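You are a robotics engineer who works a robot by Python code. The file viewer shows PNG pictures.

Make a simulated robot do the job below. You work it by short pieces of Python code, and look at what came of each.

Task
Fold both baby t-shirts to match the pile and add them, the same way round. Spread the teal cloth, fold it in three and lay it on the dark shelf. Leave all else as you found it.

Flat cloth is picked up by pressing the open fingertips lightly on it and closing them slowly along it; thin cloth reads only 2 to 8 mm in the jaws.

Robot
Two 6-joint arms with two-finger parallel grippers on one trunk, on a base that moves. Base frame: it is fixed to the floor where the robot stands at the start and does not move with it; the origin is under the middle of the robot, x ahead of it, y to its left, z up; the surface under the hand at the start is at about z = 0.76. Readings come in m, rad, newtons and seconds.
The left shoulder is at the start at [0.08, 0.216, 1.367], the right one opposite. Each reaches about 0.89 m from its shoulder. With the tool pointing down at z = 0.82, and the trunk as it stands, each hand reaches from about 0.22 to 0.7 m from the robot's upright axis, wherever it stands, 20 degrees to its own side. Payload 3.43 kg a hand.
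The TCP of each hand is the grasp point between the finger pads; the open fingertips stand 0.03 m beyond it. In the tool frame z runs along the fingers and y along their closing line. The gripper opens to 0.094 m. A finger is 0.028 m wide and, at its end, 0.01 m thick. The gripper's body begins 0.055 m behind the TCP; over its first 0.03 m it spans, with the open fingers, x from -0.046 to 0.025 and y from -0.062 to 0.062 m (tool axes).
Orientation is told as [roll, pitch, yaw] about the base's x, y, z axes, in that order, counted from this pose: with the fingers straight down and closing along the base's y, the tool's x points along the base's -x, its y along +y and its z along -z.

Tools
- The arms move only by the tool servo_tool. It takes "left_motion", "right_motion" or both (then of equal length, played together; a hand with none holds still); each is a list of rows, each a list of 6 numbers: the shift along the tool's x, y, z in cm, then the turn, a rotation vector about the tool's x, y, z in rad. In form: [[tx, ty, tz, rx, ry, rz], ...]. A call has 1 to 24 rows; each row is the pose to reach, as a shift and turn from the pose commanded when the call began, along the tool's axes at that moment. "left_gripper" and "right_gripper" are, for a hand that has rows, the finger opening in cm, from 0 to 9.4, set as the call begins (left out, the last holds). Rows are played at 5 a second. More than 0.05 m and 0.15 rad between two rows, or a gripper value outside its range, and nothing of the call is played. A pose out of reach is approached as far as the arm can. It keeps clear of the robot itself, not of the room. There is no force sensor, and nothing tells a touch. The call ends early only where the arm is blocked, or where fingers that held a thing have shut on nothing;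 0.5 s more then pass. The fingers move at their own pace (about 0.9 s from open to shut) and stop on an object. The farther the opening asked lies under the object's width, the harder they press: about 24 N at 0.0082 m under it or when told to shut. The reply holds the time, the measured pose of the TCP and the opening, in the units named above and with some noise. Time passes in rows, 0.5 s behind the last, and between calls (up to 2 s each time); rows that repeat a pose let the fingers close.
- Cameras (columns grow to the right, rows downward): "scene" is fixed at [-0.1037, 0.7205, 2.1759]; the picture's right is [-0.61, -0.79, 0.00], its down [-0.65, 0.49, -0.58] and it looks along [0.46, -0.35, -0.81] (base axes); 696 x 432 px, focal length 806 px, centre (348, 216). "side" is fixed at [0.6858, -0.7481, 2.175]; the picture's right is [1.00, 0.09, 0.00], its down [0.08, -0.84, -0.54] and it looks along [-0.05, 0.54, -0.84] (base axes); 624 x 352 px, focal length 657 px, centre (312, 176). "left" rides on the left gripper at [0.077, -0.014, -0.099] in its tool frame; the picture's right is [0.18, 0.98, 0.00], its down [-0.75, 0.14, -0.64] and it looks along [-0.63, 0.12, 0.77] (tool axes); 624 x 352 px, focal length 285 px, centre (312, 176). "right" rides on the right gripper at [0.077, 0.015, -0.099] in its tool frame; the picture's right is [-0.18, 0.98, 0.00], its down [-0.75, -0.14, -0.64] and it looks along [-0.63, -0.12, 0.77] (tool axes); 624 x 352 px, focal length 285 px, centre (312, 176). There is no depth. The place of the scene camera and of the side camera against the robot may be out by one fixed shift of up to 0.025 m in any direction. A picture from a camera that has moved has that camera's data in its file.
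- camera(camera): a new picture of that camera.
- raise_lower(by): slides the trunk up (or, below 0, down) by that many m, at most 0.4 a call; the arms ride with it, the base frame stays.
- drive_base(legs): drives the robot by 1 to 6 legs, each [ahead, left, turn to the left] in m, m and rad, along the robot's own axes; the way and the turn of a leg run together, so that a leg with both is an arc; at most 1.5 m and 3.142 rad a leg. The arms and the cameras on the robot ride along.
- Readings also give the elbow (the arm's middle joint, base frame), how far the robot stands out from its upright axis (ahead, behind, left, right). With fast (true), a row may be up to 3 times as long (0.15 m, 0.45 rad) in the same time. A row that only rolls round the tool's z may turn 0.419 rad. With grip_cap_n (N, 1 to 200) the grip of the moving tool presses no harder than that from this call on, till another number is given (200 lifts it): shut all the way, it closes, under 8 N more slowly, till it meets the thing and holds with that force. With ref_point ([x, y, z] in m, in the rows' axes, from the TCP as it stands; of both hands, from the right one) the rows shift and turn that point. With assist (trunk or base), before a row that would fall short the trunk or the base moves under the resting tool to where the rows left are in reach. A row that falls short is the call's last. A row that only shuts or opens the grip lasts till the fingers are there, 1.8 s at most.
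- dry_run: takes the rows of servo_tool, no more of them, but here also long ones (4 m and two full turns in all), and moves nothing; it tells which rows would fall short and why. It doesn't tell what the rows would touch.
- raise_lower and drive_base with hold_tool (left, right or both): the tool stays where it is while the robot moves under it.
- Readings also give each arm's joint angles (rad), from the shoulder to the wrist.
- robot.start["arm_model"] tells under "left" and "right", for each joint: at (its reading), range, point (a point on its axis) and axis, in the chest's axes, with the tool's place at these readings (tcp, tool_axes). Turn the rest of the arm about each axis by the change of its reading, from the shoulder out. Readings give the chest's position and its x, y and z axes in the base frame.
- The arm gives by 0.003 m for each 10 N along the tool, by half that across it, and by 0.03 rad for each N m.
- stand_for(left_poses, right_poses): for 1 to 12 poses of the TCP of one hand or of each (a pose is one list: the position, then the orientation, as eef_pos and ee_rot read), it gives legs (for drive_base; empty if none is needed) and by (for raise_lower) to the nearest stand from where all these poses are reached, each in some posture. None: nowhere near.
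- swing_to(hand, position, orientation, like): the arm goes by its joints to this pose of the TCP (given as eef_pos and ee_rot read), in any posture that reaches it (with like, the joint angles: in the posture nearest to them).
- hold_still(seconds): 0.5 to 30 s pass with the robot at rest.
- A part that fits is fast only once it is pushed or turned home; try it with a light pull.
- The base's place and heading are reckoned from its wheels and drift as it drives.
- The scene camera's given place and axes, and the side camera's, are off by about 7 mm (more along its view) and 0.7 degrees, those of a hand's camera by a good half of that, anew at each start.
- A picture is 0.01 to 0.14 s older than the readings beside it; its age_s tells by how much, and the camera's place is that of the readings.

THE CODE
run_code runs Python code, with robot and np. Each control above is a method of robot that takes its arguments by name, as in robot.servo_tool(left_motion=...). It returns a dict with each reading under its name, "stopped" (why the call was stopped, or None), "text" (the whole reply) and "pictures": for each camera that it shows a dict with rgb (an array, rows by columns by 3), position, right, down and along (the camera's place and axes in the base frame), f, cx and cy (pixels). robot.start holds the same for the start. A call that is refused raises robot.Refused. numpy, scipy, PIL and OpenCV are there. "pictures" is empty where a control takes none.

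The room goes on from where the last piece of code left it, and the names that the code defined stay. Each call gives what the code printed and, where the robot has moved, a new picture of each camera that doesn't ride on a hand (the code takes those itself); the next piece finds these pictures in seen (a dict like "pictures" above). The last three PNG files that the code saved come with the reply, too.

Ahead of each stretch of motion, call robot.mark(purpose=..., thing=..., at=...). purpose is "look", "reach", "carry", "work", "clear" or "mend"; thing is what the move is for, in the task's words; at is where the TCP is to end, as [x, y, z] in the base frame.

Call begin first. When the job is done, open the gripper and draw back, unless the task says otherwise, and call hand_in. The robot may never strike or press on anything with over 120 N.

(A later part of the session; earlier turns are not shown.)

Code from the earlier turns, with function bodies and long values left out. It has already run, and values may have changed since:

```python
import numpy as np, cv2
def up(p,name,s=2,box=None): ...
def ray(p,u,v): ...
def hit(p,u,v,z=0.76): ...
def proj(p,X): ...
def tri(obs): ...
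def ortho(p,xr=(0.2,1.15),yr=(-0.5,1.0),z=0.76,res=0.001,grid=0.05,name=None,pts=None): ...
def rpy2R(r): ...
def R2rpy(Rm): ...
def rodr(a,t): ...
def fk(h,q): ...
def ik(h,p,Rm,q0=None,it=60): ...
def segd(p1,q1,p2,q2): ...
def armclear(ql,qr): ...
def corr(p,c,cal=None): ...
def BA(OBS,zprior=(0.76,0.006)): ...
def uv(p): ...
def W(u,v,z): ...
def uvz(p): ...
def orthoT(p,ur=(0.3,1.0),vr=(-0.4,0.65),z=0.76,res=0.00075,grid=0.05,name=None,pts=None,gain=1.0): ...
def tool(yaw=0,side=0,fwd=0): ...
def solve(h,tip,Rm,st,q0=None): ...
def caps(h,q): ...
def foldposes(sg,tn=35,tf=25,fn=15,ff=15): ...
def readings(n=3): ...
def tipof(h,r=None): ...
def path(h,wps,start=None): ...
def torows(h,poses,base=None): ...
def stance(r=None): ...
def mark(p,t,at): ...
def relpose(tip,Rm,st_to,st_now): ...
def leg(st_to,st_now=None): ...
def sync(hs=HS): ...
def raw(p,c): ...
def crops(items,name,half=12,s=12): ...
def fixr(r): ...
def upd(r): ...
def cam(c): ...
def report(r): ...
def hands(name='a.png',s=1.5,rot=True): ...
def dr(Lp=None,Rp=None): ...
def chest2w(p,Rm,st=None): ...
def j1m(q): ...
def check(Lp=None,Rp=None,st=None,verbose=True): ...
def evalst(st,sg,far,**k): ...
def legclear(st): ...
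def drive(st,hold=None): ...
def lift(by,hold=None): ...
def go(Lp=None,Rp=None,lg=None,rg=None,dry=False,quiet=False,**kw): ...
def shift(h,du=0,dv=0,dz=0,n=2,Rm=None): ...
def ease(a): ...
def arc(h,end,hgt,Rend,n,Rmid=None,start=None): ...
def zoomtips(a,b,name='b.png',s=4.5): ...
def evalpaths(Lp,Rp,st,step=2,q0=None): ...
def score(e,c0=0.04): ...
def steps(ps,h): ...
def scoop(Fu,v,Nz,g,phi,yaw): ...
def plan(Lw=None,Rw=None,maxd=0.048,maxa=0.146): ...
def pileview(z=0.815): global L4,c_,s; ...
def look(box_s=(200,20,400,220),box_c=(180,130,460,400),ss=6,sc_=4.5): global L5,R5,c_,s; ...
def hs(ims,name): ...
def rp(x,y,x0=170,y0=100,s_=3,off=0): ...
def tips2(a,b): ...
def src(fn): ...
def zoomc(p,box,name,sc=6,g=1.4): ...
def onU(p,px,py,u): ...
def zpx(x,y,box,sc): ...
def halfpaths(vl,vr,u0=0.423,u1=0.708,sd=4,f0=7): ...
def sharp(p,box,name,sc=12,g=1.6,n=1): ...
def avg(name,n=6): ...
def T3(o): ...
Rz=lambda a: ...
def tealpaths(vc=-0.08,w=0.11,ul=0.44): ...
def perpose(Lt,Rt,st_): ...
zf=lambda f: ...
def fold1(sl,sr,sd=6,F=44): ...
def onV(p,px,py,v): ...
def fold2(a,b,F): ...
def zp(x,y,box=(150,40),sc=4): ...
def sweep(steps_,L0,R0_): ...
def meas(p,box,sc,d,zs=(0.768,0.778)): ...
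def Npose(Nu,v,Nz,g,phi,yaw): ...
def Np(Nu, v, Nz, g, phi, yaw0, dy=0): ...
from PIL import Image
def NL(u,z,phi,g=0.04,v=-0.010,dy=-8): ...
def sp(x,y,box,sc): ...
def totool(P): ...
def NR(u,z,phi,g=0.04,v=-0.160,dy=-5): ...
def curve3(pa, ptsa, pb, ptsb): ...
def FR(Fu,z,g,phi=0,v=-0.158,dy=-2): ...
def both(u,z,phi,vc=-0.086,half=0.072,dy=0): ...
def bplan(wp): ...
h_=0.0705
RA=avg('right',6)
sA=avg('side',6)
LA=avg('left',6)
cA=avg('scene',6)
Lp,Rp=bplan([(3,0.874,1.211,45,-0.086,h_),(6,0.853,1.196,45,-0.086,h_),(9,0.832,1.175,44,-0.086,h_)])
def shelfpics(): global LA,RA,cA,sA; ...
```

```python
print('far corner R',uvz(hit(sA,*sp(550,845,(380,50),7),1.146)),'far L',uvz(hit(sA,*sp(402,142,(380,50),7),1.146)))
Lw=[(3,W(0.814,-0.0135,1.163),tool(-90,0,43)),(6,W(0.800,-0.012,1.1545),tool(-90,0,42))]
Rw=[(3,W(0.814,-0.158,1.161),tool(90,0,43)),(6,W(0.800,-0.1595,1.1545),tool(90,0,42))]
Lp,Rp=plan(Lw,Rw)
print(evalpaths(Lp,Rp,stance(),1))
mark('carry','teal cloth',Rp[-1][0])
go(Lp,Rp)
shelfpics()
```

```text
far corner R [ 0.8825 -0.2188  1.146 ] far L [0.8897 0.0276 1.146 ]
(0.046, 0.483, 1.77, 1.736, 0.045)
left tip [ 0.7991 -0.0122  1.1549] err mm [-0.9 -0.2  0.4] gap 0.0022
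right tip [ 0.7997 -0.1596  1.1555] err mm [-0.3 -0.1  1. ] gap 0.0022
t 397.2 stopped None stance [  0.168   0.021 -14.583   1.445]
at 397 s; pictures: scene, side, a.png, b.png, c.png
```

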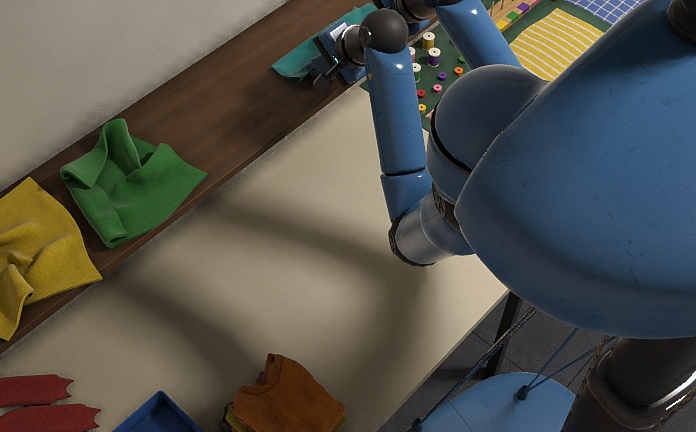

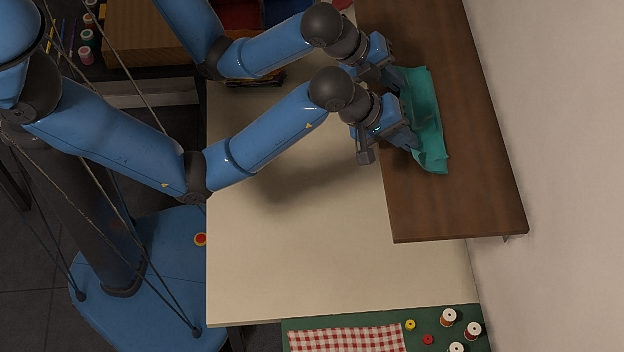

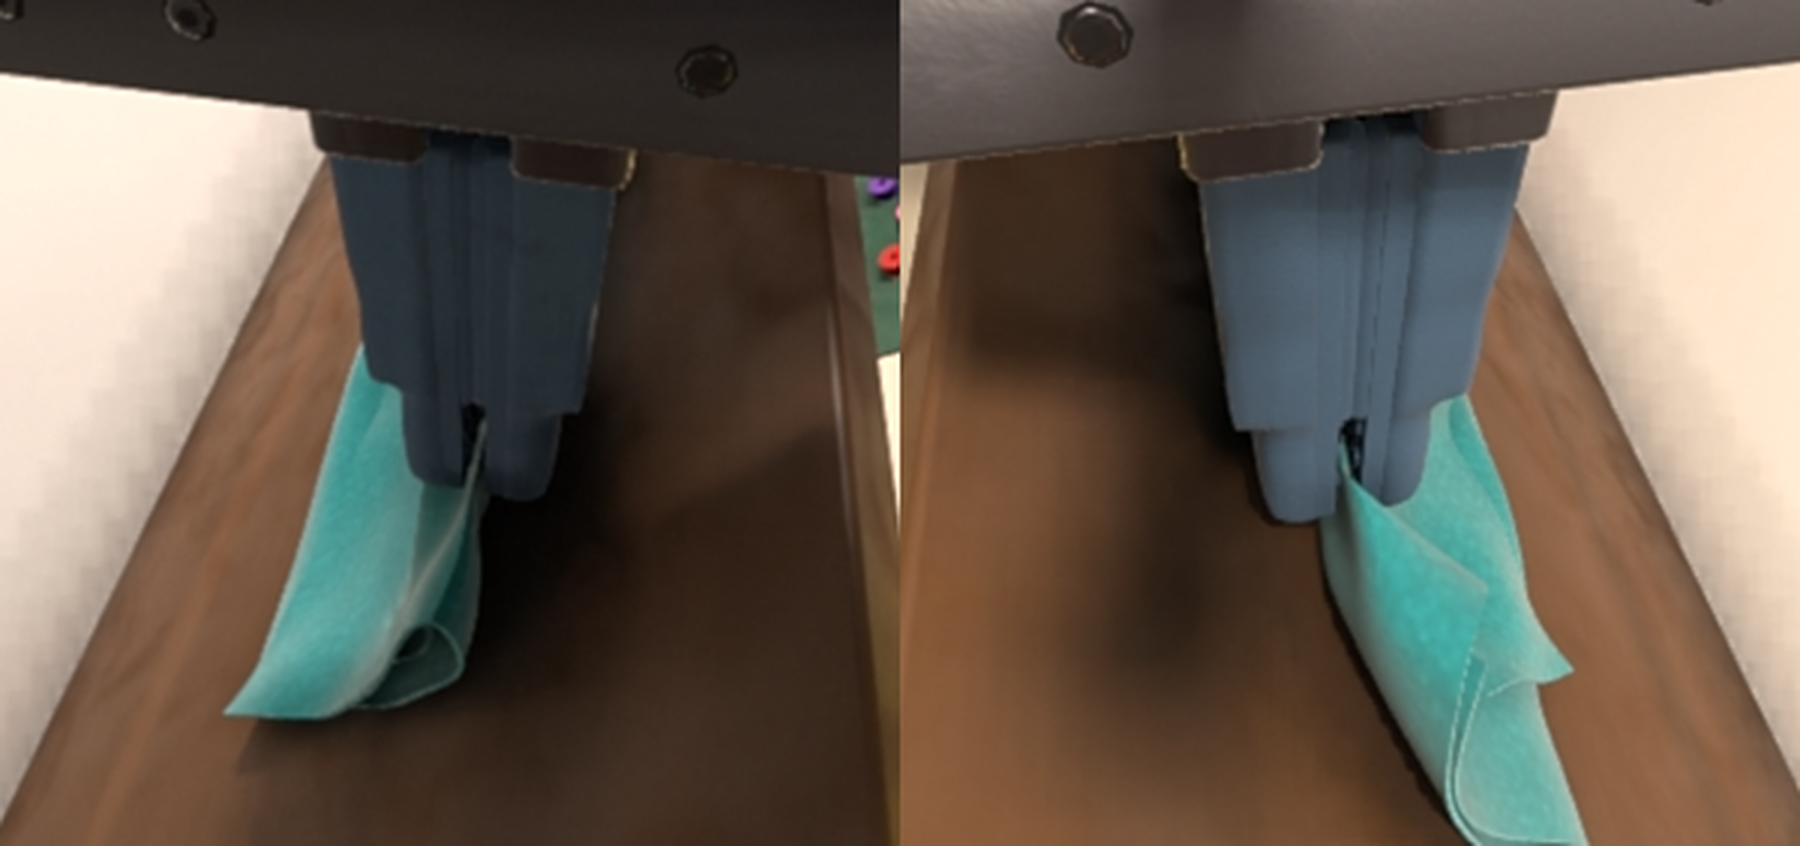

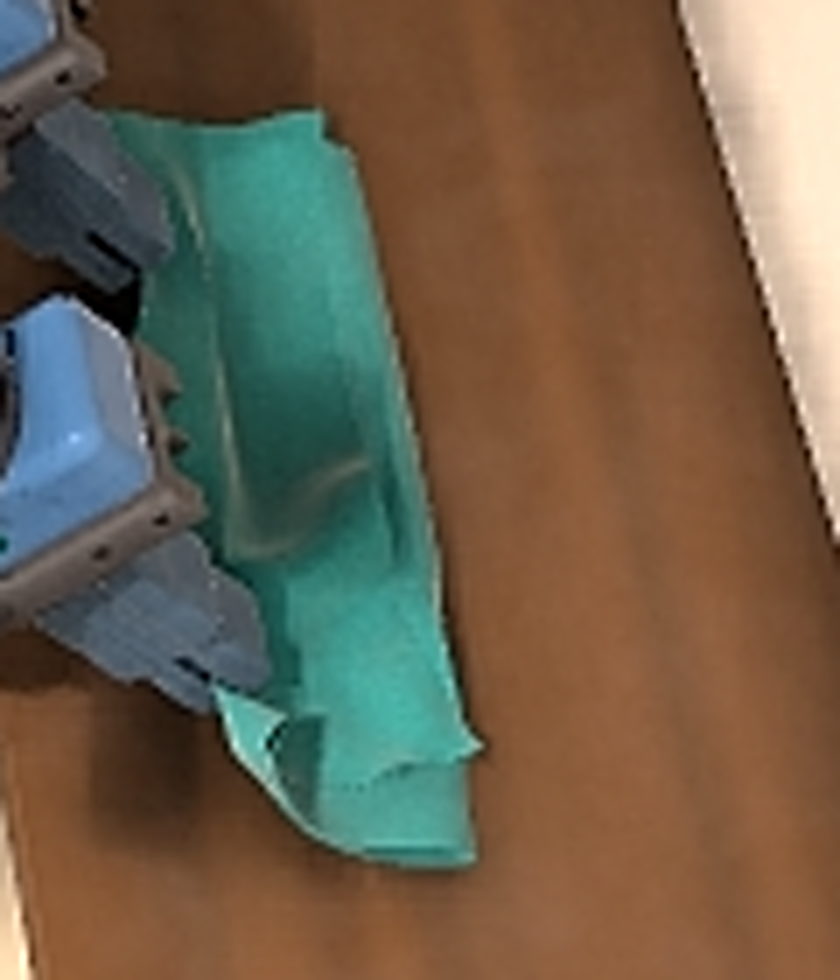

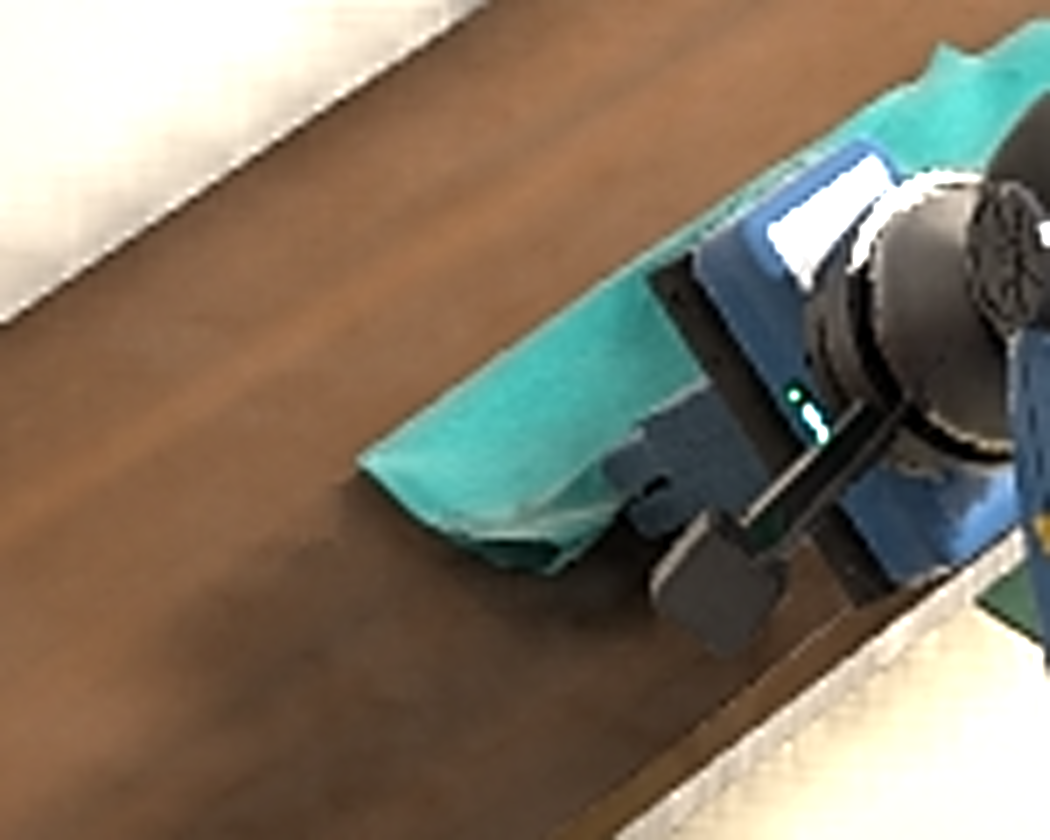

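```python
def two(u,z,phi,vl=-0.012,vr=-0.1595): return (W(u,vl,z),tool(-90,0,phi)),(W(u,vr,z),tool(90,0,phi))
wp=[(1,0.7995,1.160,42),(2,0.798,1.1645,42),(3,0.795,1.1655,41),(4,0.790,1.1655,40),(7,0.765,1.167,36),(10,0.765,1.195,34)]
Lp,Rp=plan([(k,*two(*a)[0]) for k,*a in wp],[(k,*two(*a)[1]) for k,*a in wp])
print(evalpaths(Lp,Rp,stance(),1))
mark('clear','teal cloth',Rp[-1][0])
go(Lp,Rp,lg=3.0,rg=3.0)
shelfpics()
```

```text
None
Traceback (most recent call last):
  File "code218", line 7, in <module>
    go(Lp,Rp,lg=3.0,rg=3.0)
    ~~^^^^^^^^^^^^^^^^^^^^^
  File "code25", line 22, in go
    if 'every row' not in tx: raise RuntimeError(tx)
                              ^^^^^^^^^^^^^^^^^^^^^^
RuntimeError: left hand would fall short: row 10 (row 10: joint 5 at its end (1 is at the shoulder); short by 0.008 m and 0.017 rad; the last pose is in reach with the trunk moved by 0.05 m; with assist the robot looks for a place from which the rows are in reach)
at 397 s; pictures: scene, side
```

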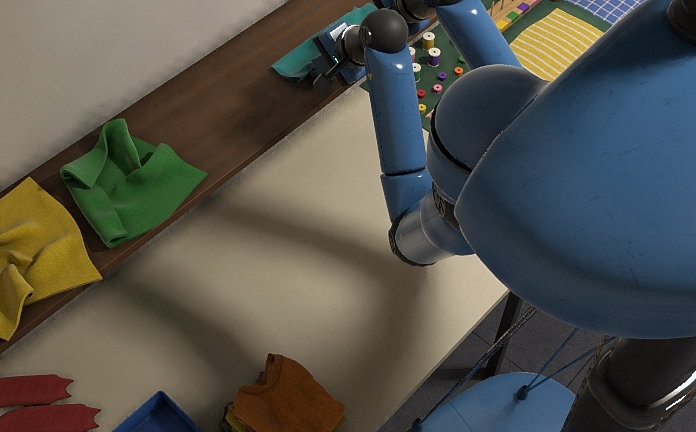

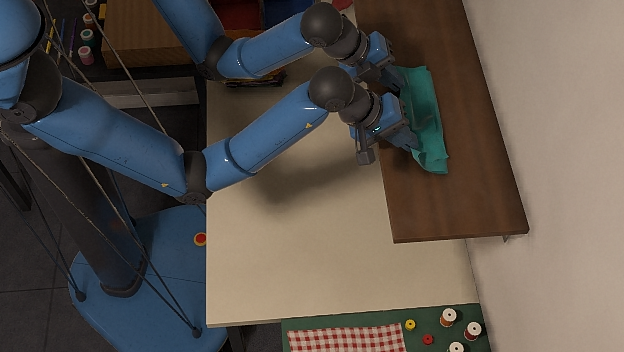

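```python
wp=[(1,0.7995,1.160,42),(2,0.798,1.1645,42),(3,0.795,1.166,42),(4,0.790,1.166,42),(7,0.768,1.168,42),(9,0.768,1.186,42)]
Lp,Rp=plan([(k,*two(*a)[0]) for k,*a in wp],[(k,*two(*a)[1]) for k,*a in wp])
print(evalpaths(Lp,Rp,stance(),1))
mark('clear','teal cloth',Rp[-1][0])
go(Lp,Rp,lg=3.0,rg=3.0)
shelfpics()
```

```text
(0.052, 0.496, 1.859, 1.868, 0.052)
left tip [ 0.7675 -0.0126  1.1868] err mm [-0.5 -0.6  0.8] gap 0.0302
right tip [ 0.7678 -0.1597  1.1862] err mm [-0.2 -0.2  0.2] gap 0.0302
t 399.3 stopped None stance [  0.168   0.021 -14.583   1.445]
at 399 s; pictures: scene, side, a.png, b.png, c.png
```

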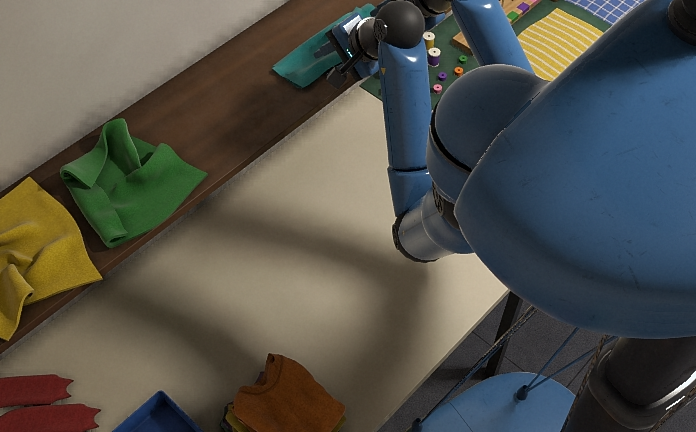

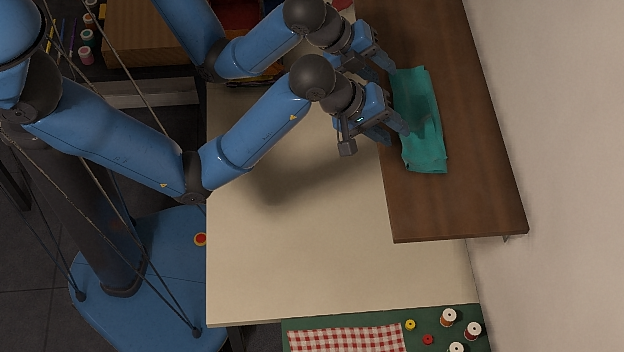

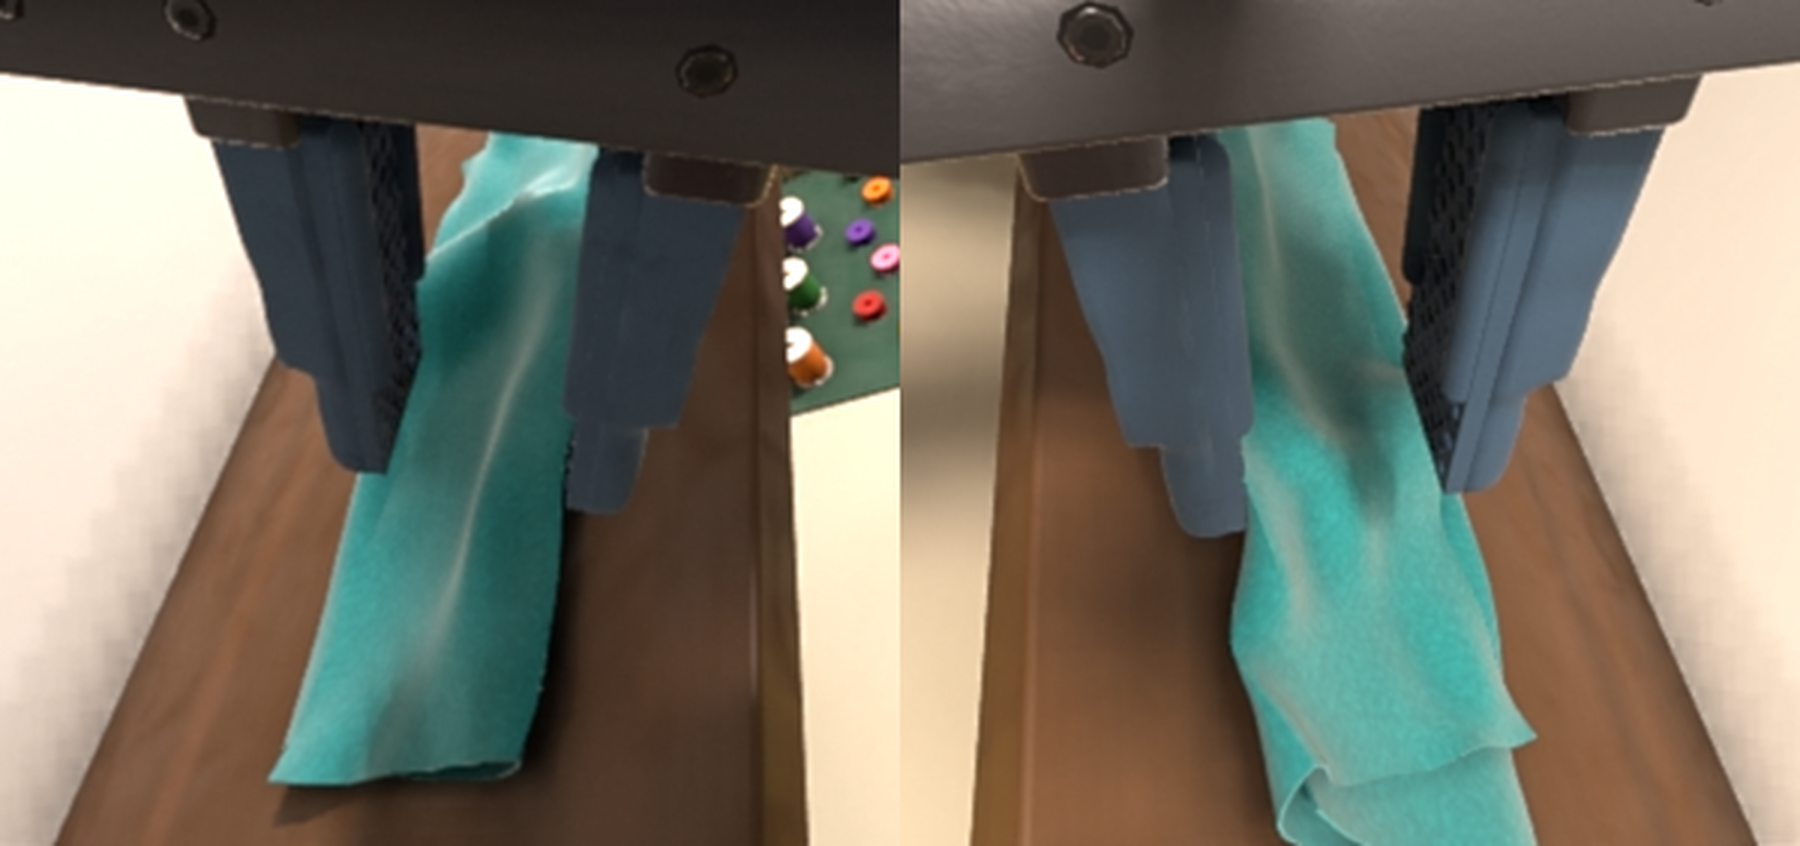

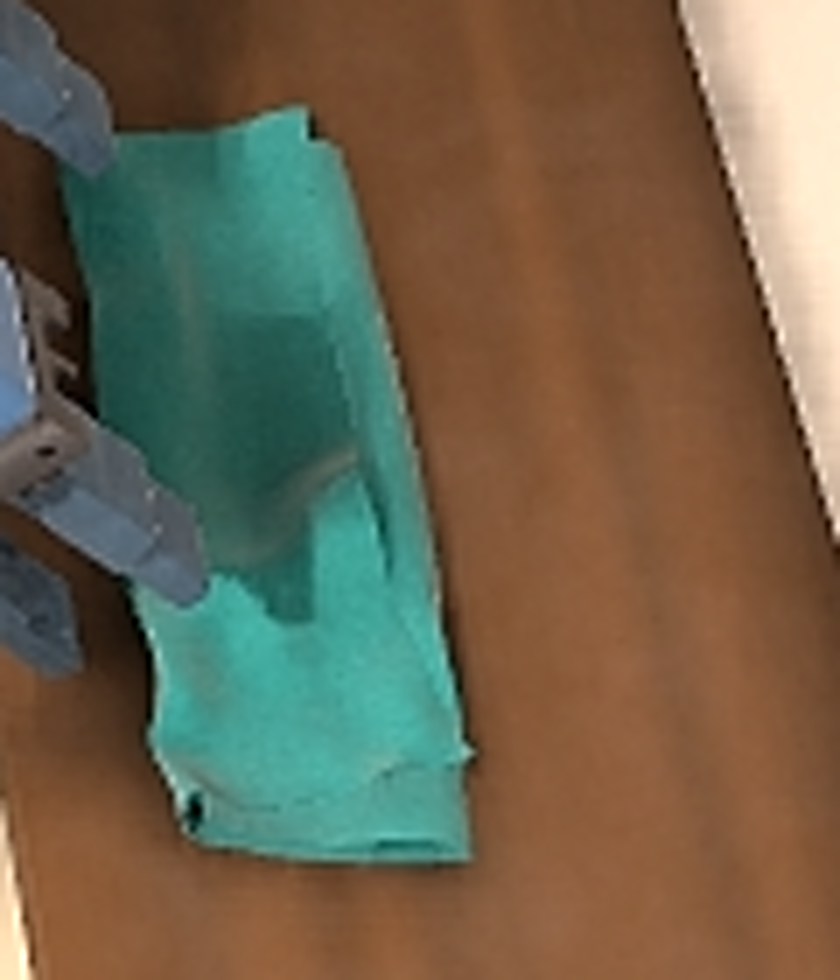

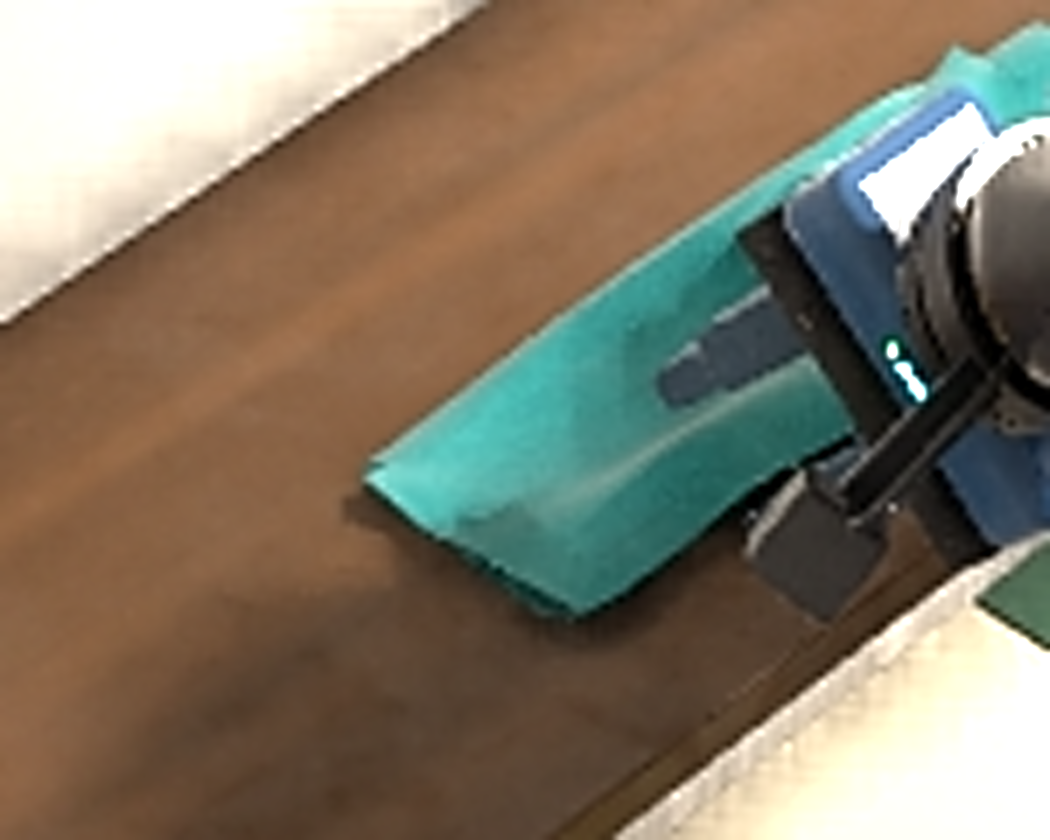

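```python
RA=avg('right',8);sA=avg('side',12);LA=avg('left',8);cA=avg('scene',12)
kw=dict(ur=(0.73,0.90),vr=(-0.26,0.08),z=1.148,res=0.00035,grid=0.02)
ims=[orthoT(sA,gain=1.7,**kw),orthoT(RA,gain=1.3,**kw),orthoT(LA,gain=1.6,**kw),orthoT(cA,gain=1.7,**kw)]
Image.fromarray(np.vstack([np.hstack(ims[:2]),np.hstack(ims[2:])])).save('a.png')
zoomc(RA,(260,90,410,352),'b.png',4.5,1.3)
S2=(380,50);C2=(220,0)
print('wrinkle apex',T3([(sA,*sp(357,458,S2,7)),(LA,*zp(430,255,(150,70),3))]))
print('flap corner L',T3([(sA,*sp(305,105,S2,7)),(LA,*zp(270,780,(150,70),3))]))
print('flap corner R',T3([(sA,*sp(475,752,S2,7)),(RA,*zp(1535-900,738,(174,70),3))]))
print('near corner R',T3([(sA,*sp(183,832,S2,7)),(RA,*zp(1280-900,828,(174,70),3))]))
print('near kink R',T3([(sA,*sp(150,735,S2,7)),(RA,*zp(1232-900,640,(174,70),3))]))
```

```text
wrinkle apex [ 0.8407 -0.1108  1.1699]
flap corner L [0.8595 0.0356 1.1513]
flap corner R [ 0.8675 -0.1905  1.1475]
near corner R [ 0.7855 -0.2069  1.1446]
near kink R [ 0.7827 -0.1731  1.141 ]
at 399 s; pictures: a.png, b.png
```

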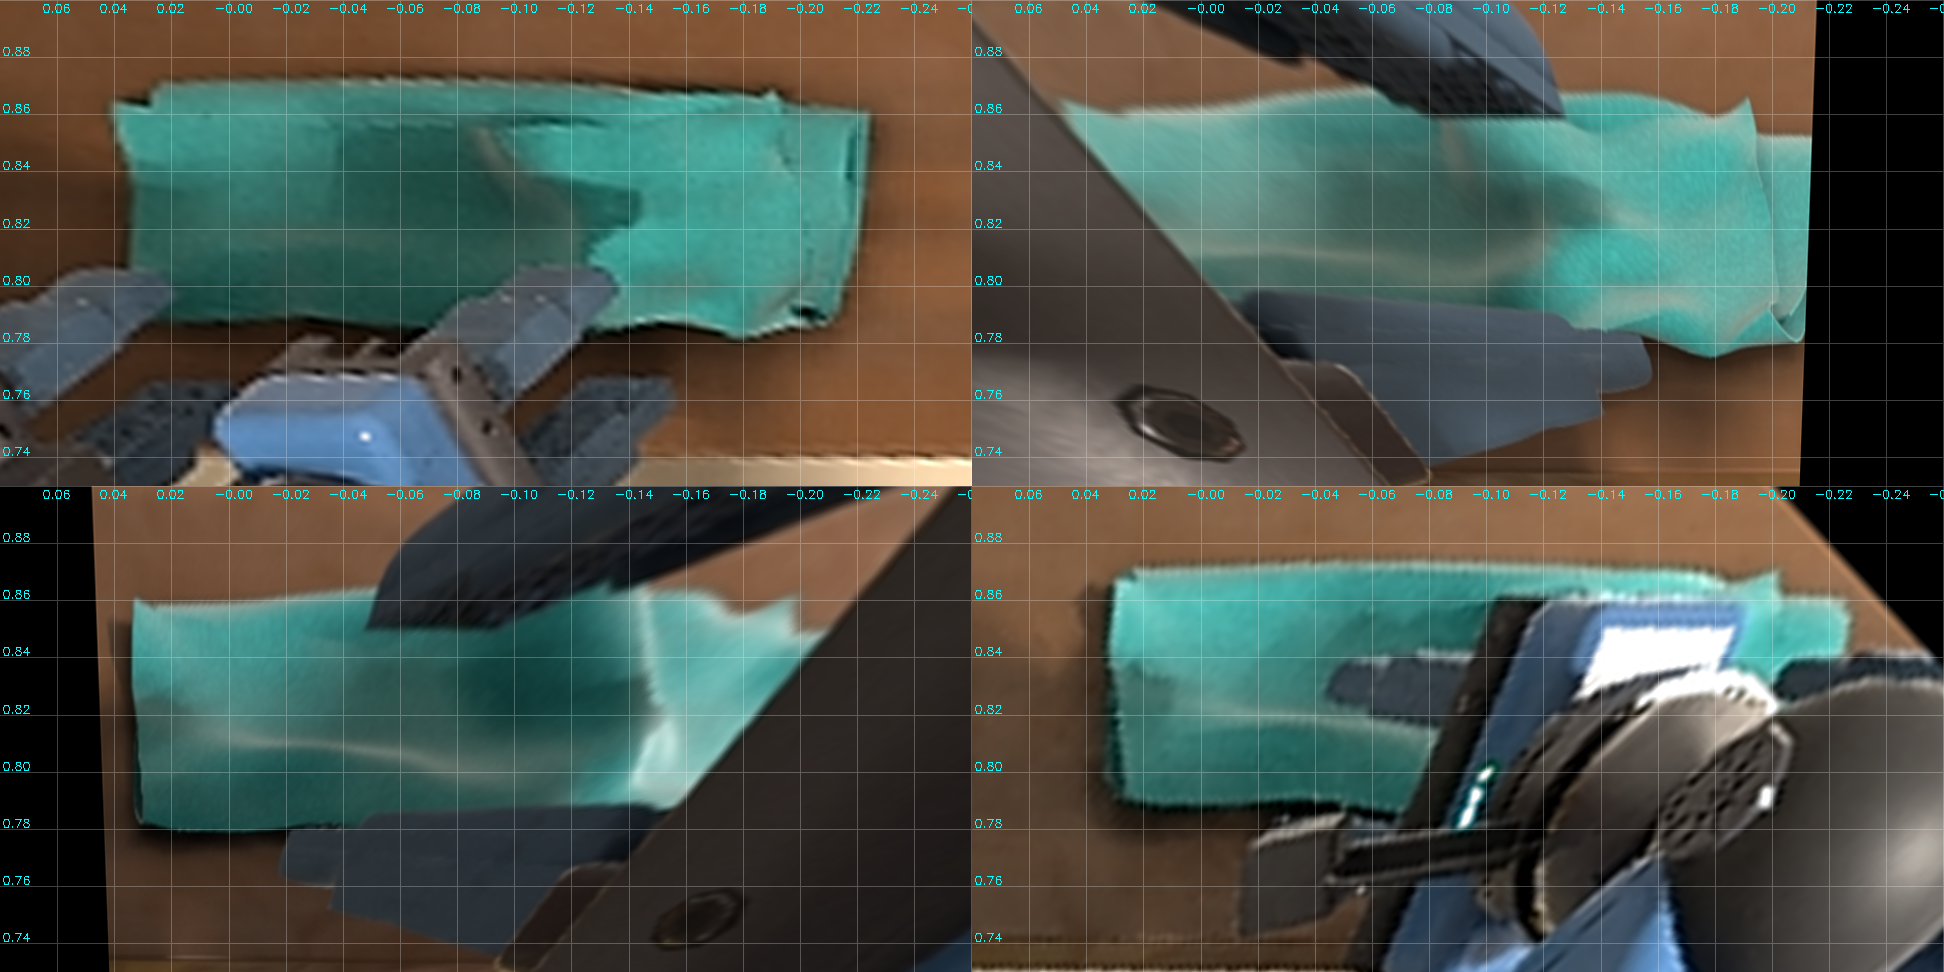

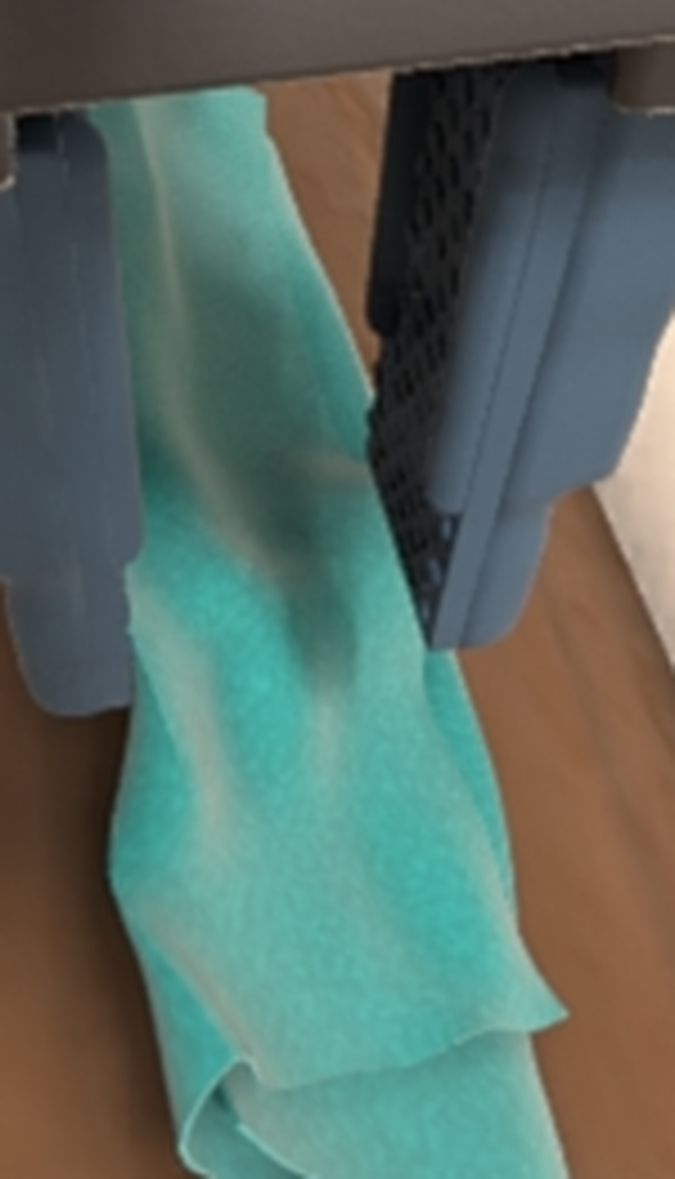

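```python
def NS(h,u,v,z,phi=32,g=0.03): return Np(u,v,z,g,phi,-90 if h=='L' else 90,0)
Lw=[(3,*NS('L',0.820,-0.003,1.183,36)),(5,*NS('L',0.850,0.002,1.170)),(8,*NS('L',0.852,0.002,1.149))]
Rw=[(3,*NS('R',0.820,-0.150,1.186,36)),(5,*NS('R',0.848,-0.143,1.178)),(8,*NS('R',0.851,-0.140,1.160))]
Lp,Rp=plan(Lw,Rw)
print(evalpaths(Lp,Rp,stance(),1))
mark('work','teal cloth',Rp[-1][0])
go(Lp,Rp)
shelfpics()
```

```text
(0.046, 0.436, 1.455, 1.888, 0.053)
left tip [8.6400e-01 5.0000e-04 1.1579e+00] err mm [-0.7 -1.5  0.9] gap 0.0302
right tip [ 0.8634 -0.1396  1.1685] err mm [-0.3  0.4  0.5] gap 0.0302
t 402.0 stopped None stance [  0.168   0.021 -14.583   1.445]
at 402 s; pictures: scene, side, a.png, b.png, c.png
```

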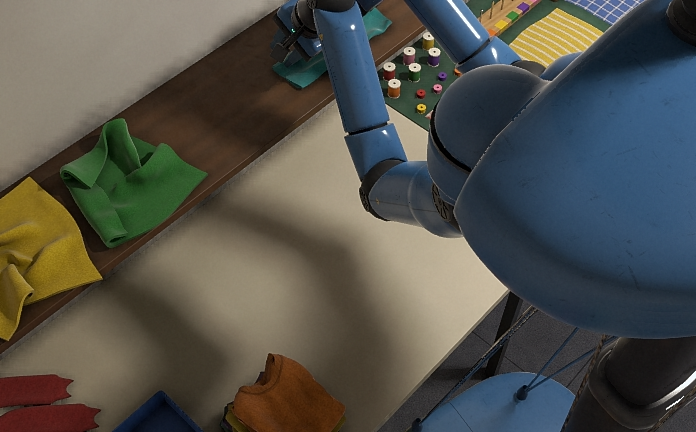

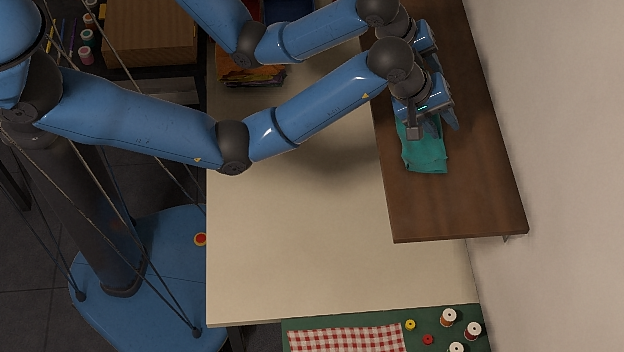

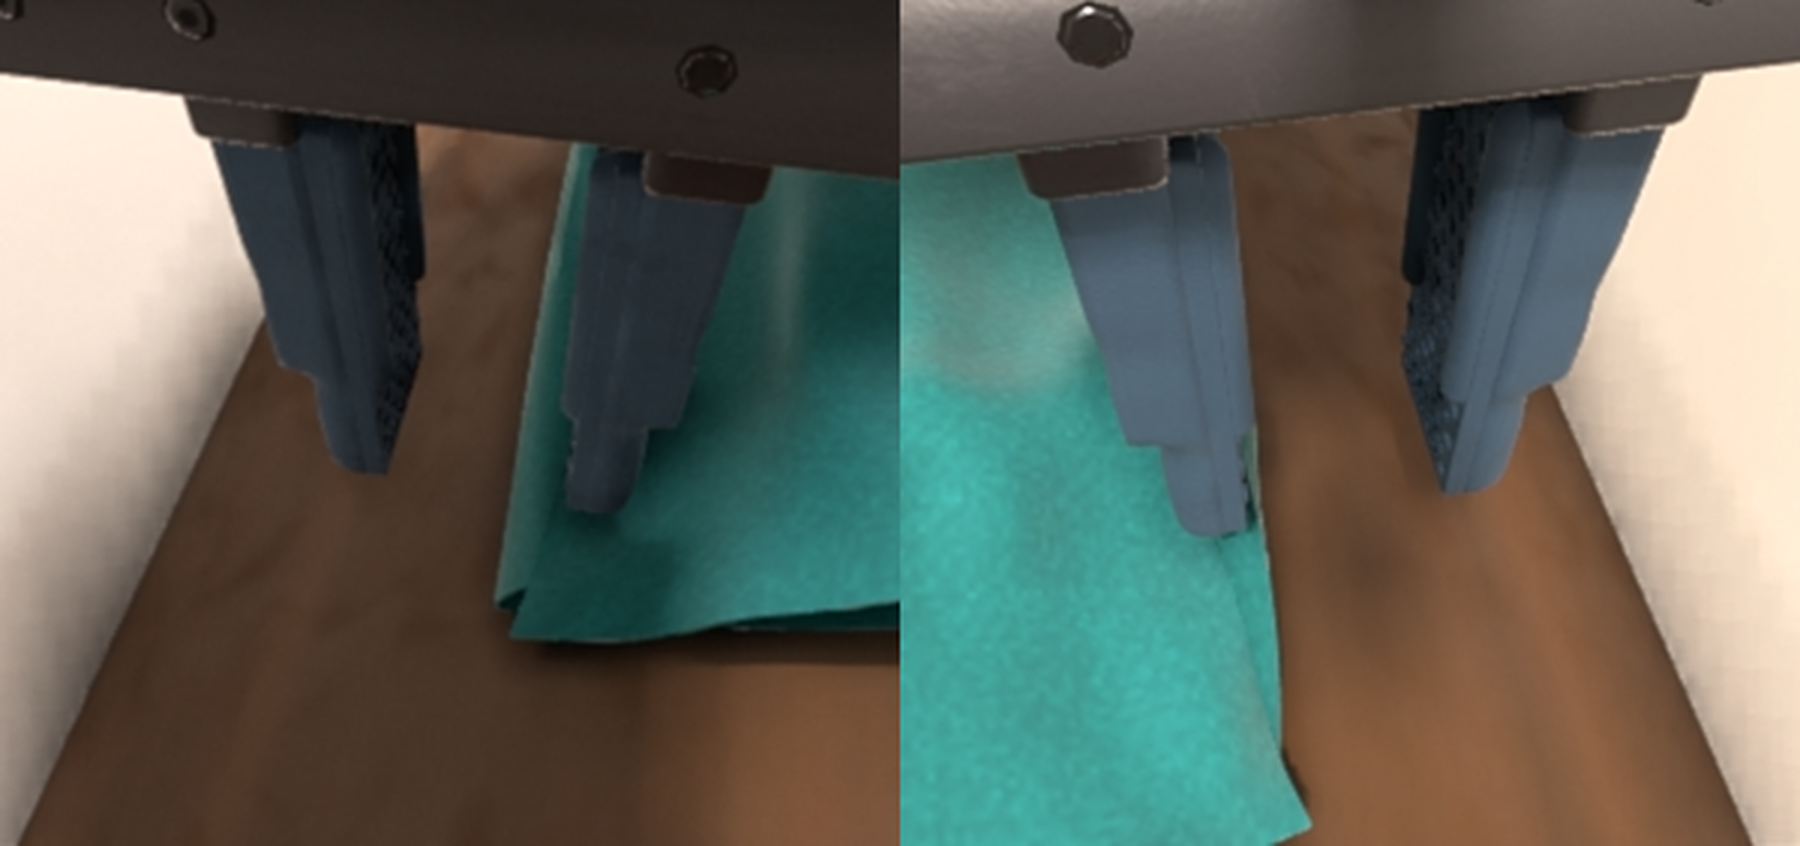

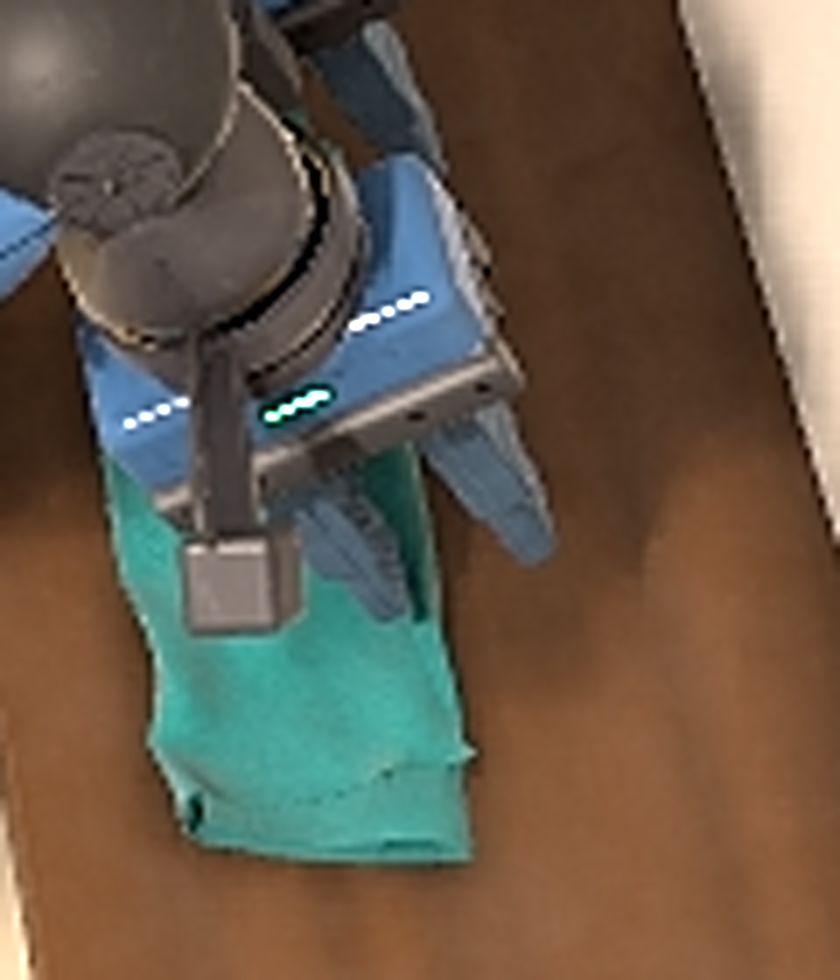

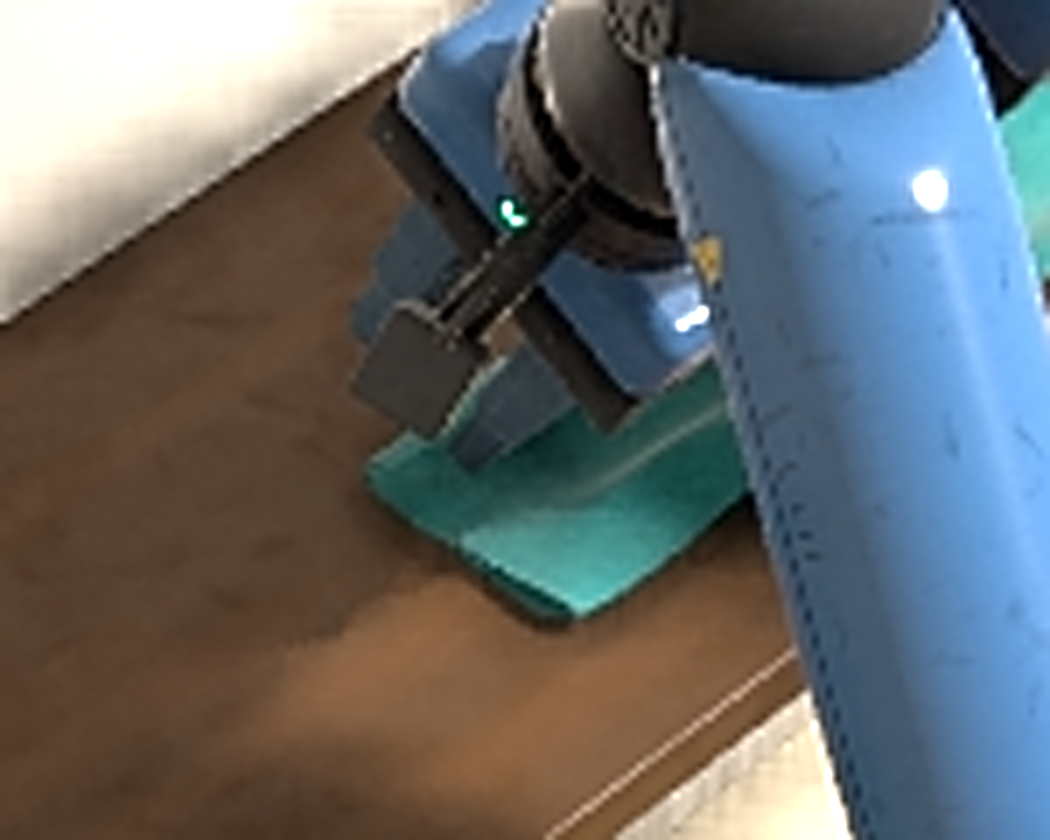

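```python
Lp,Rp=plan([(3,*NS('L',0.852,0.002,1.1455))],[(3,*NS('R',0.850,-0.140,1.149))])
go(Lp,Rp)
```

```text
left tip [8.6370e-01 9.0000e-04 1.1559e+00] err mm [-1.  -1.1  2.4] gap 0.03
right tip [ 0.8621 -0.1397  1.1574] err mm [-0.6  0.3  0.4] gap 0.0302
t 403.1 stopped None stance [  0.168   0.021 -14.583   1.445]
at 403 s; pictures: scene, side
```

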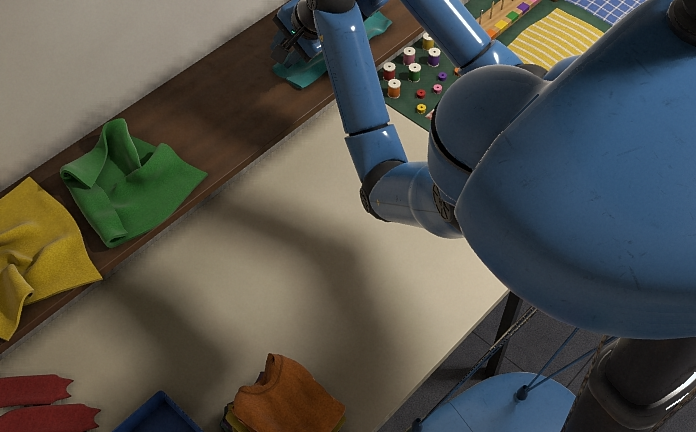

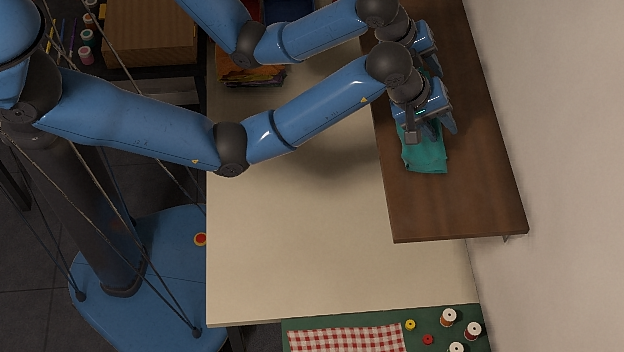

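```python
_,Rp=plan(None,[(6,*NS('R',0.848,-0.194,1.1487))])
mark('work','teal cloth',Rp[-1][0])
go(None,Rp)
shelfpics()
```

```text
left tip [8.6370e-01 9.0000e-04 1.1559e+00] err mm [-1.  -1.1  2.4] gap 0.03
right tip [ 0.8605 -0.1938  1.1571] err mm [-0.2  0.2  0.4] gap 0.0302
t 404.6 stopped None stance [  0.168   0.021 -14.583   1.445]
at 405 s; pictures: scene, side, a.png, b.png, c.png
```

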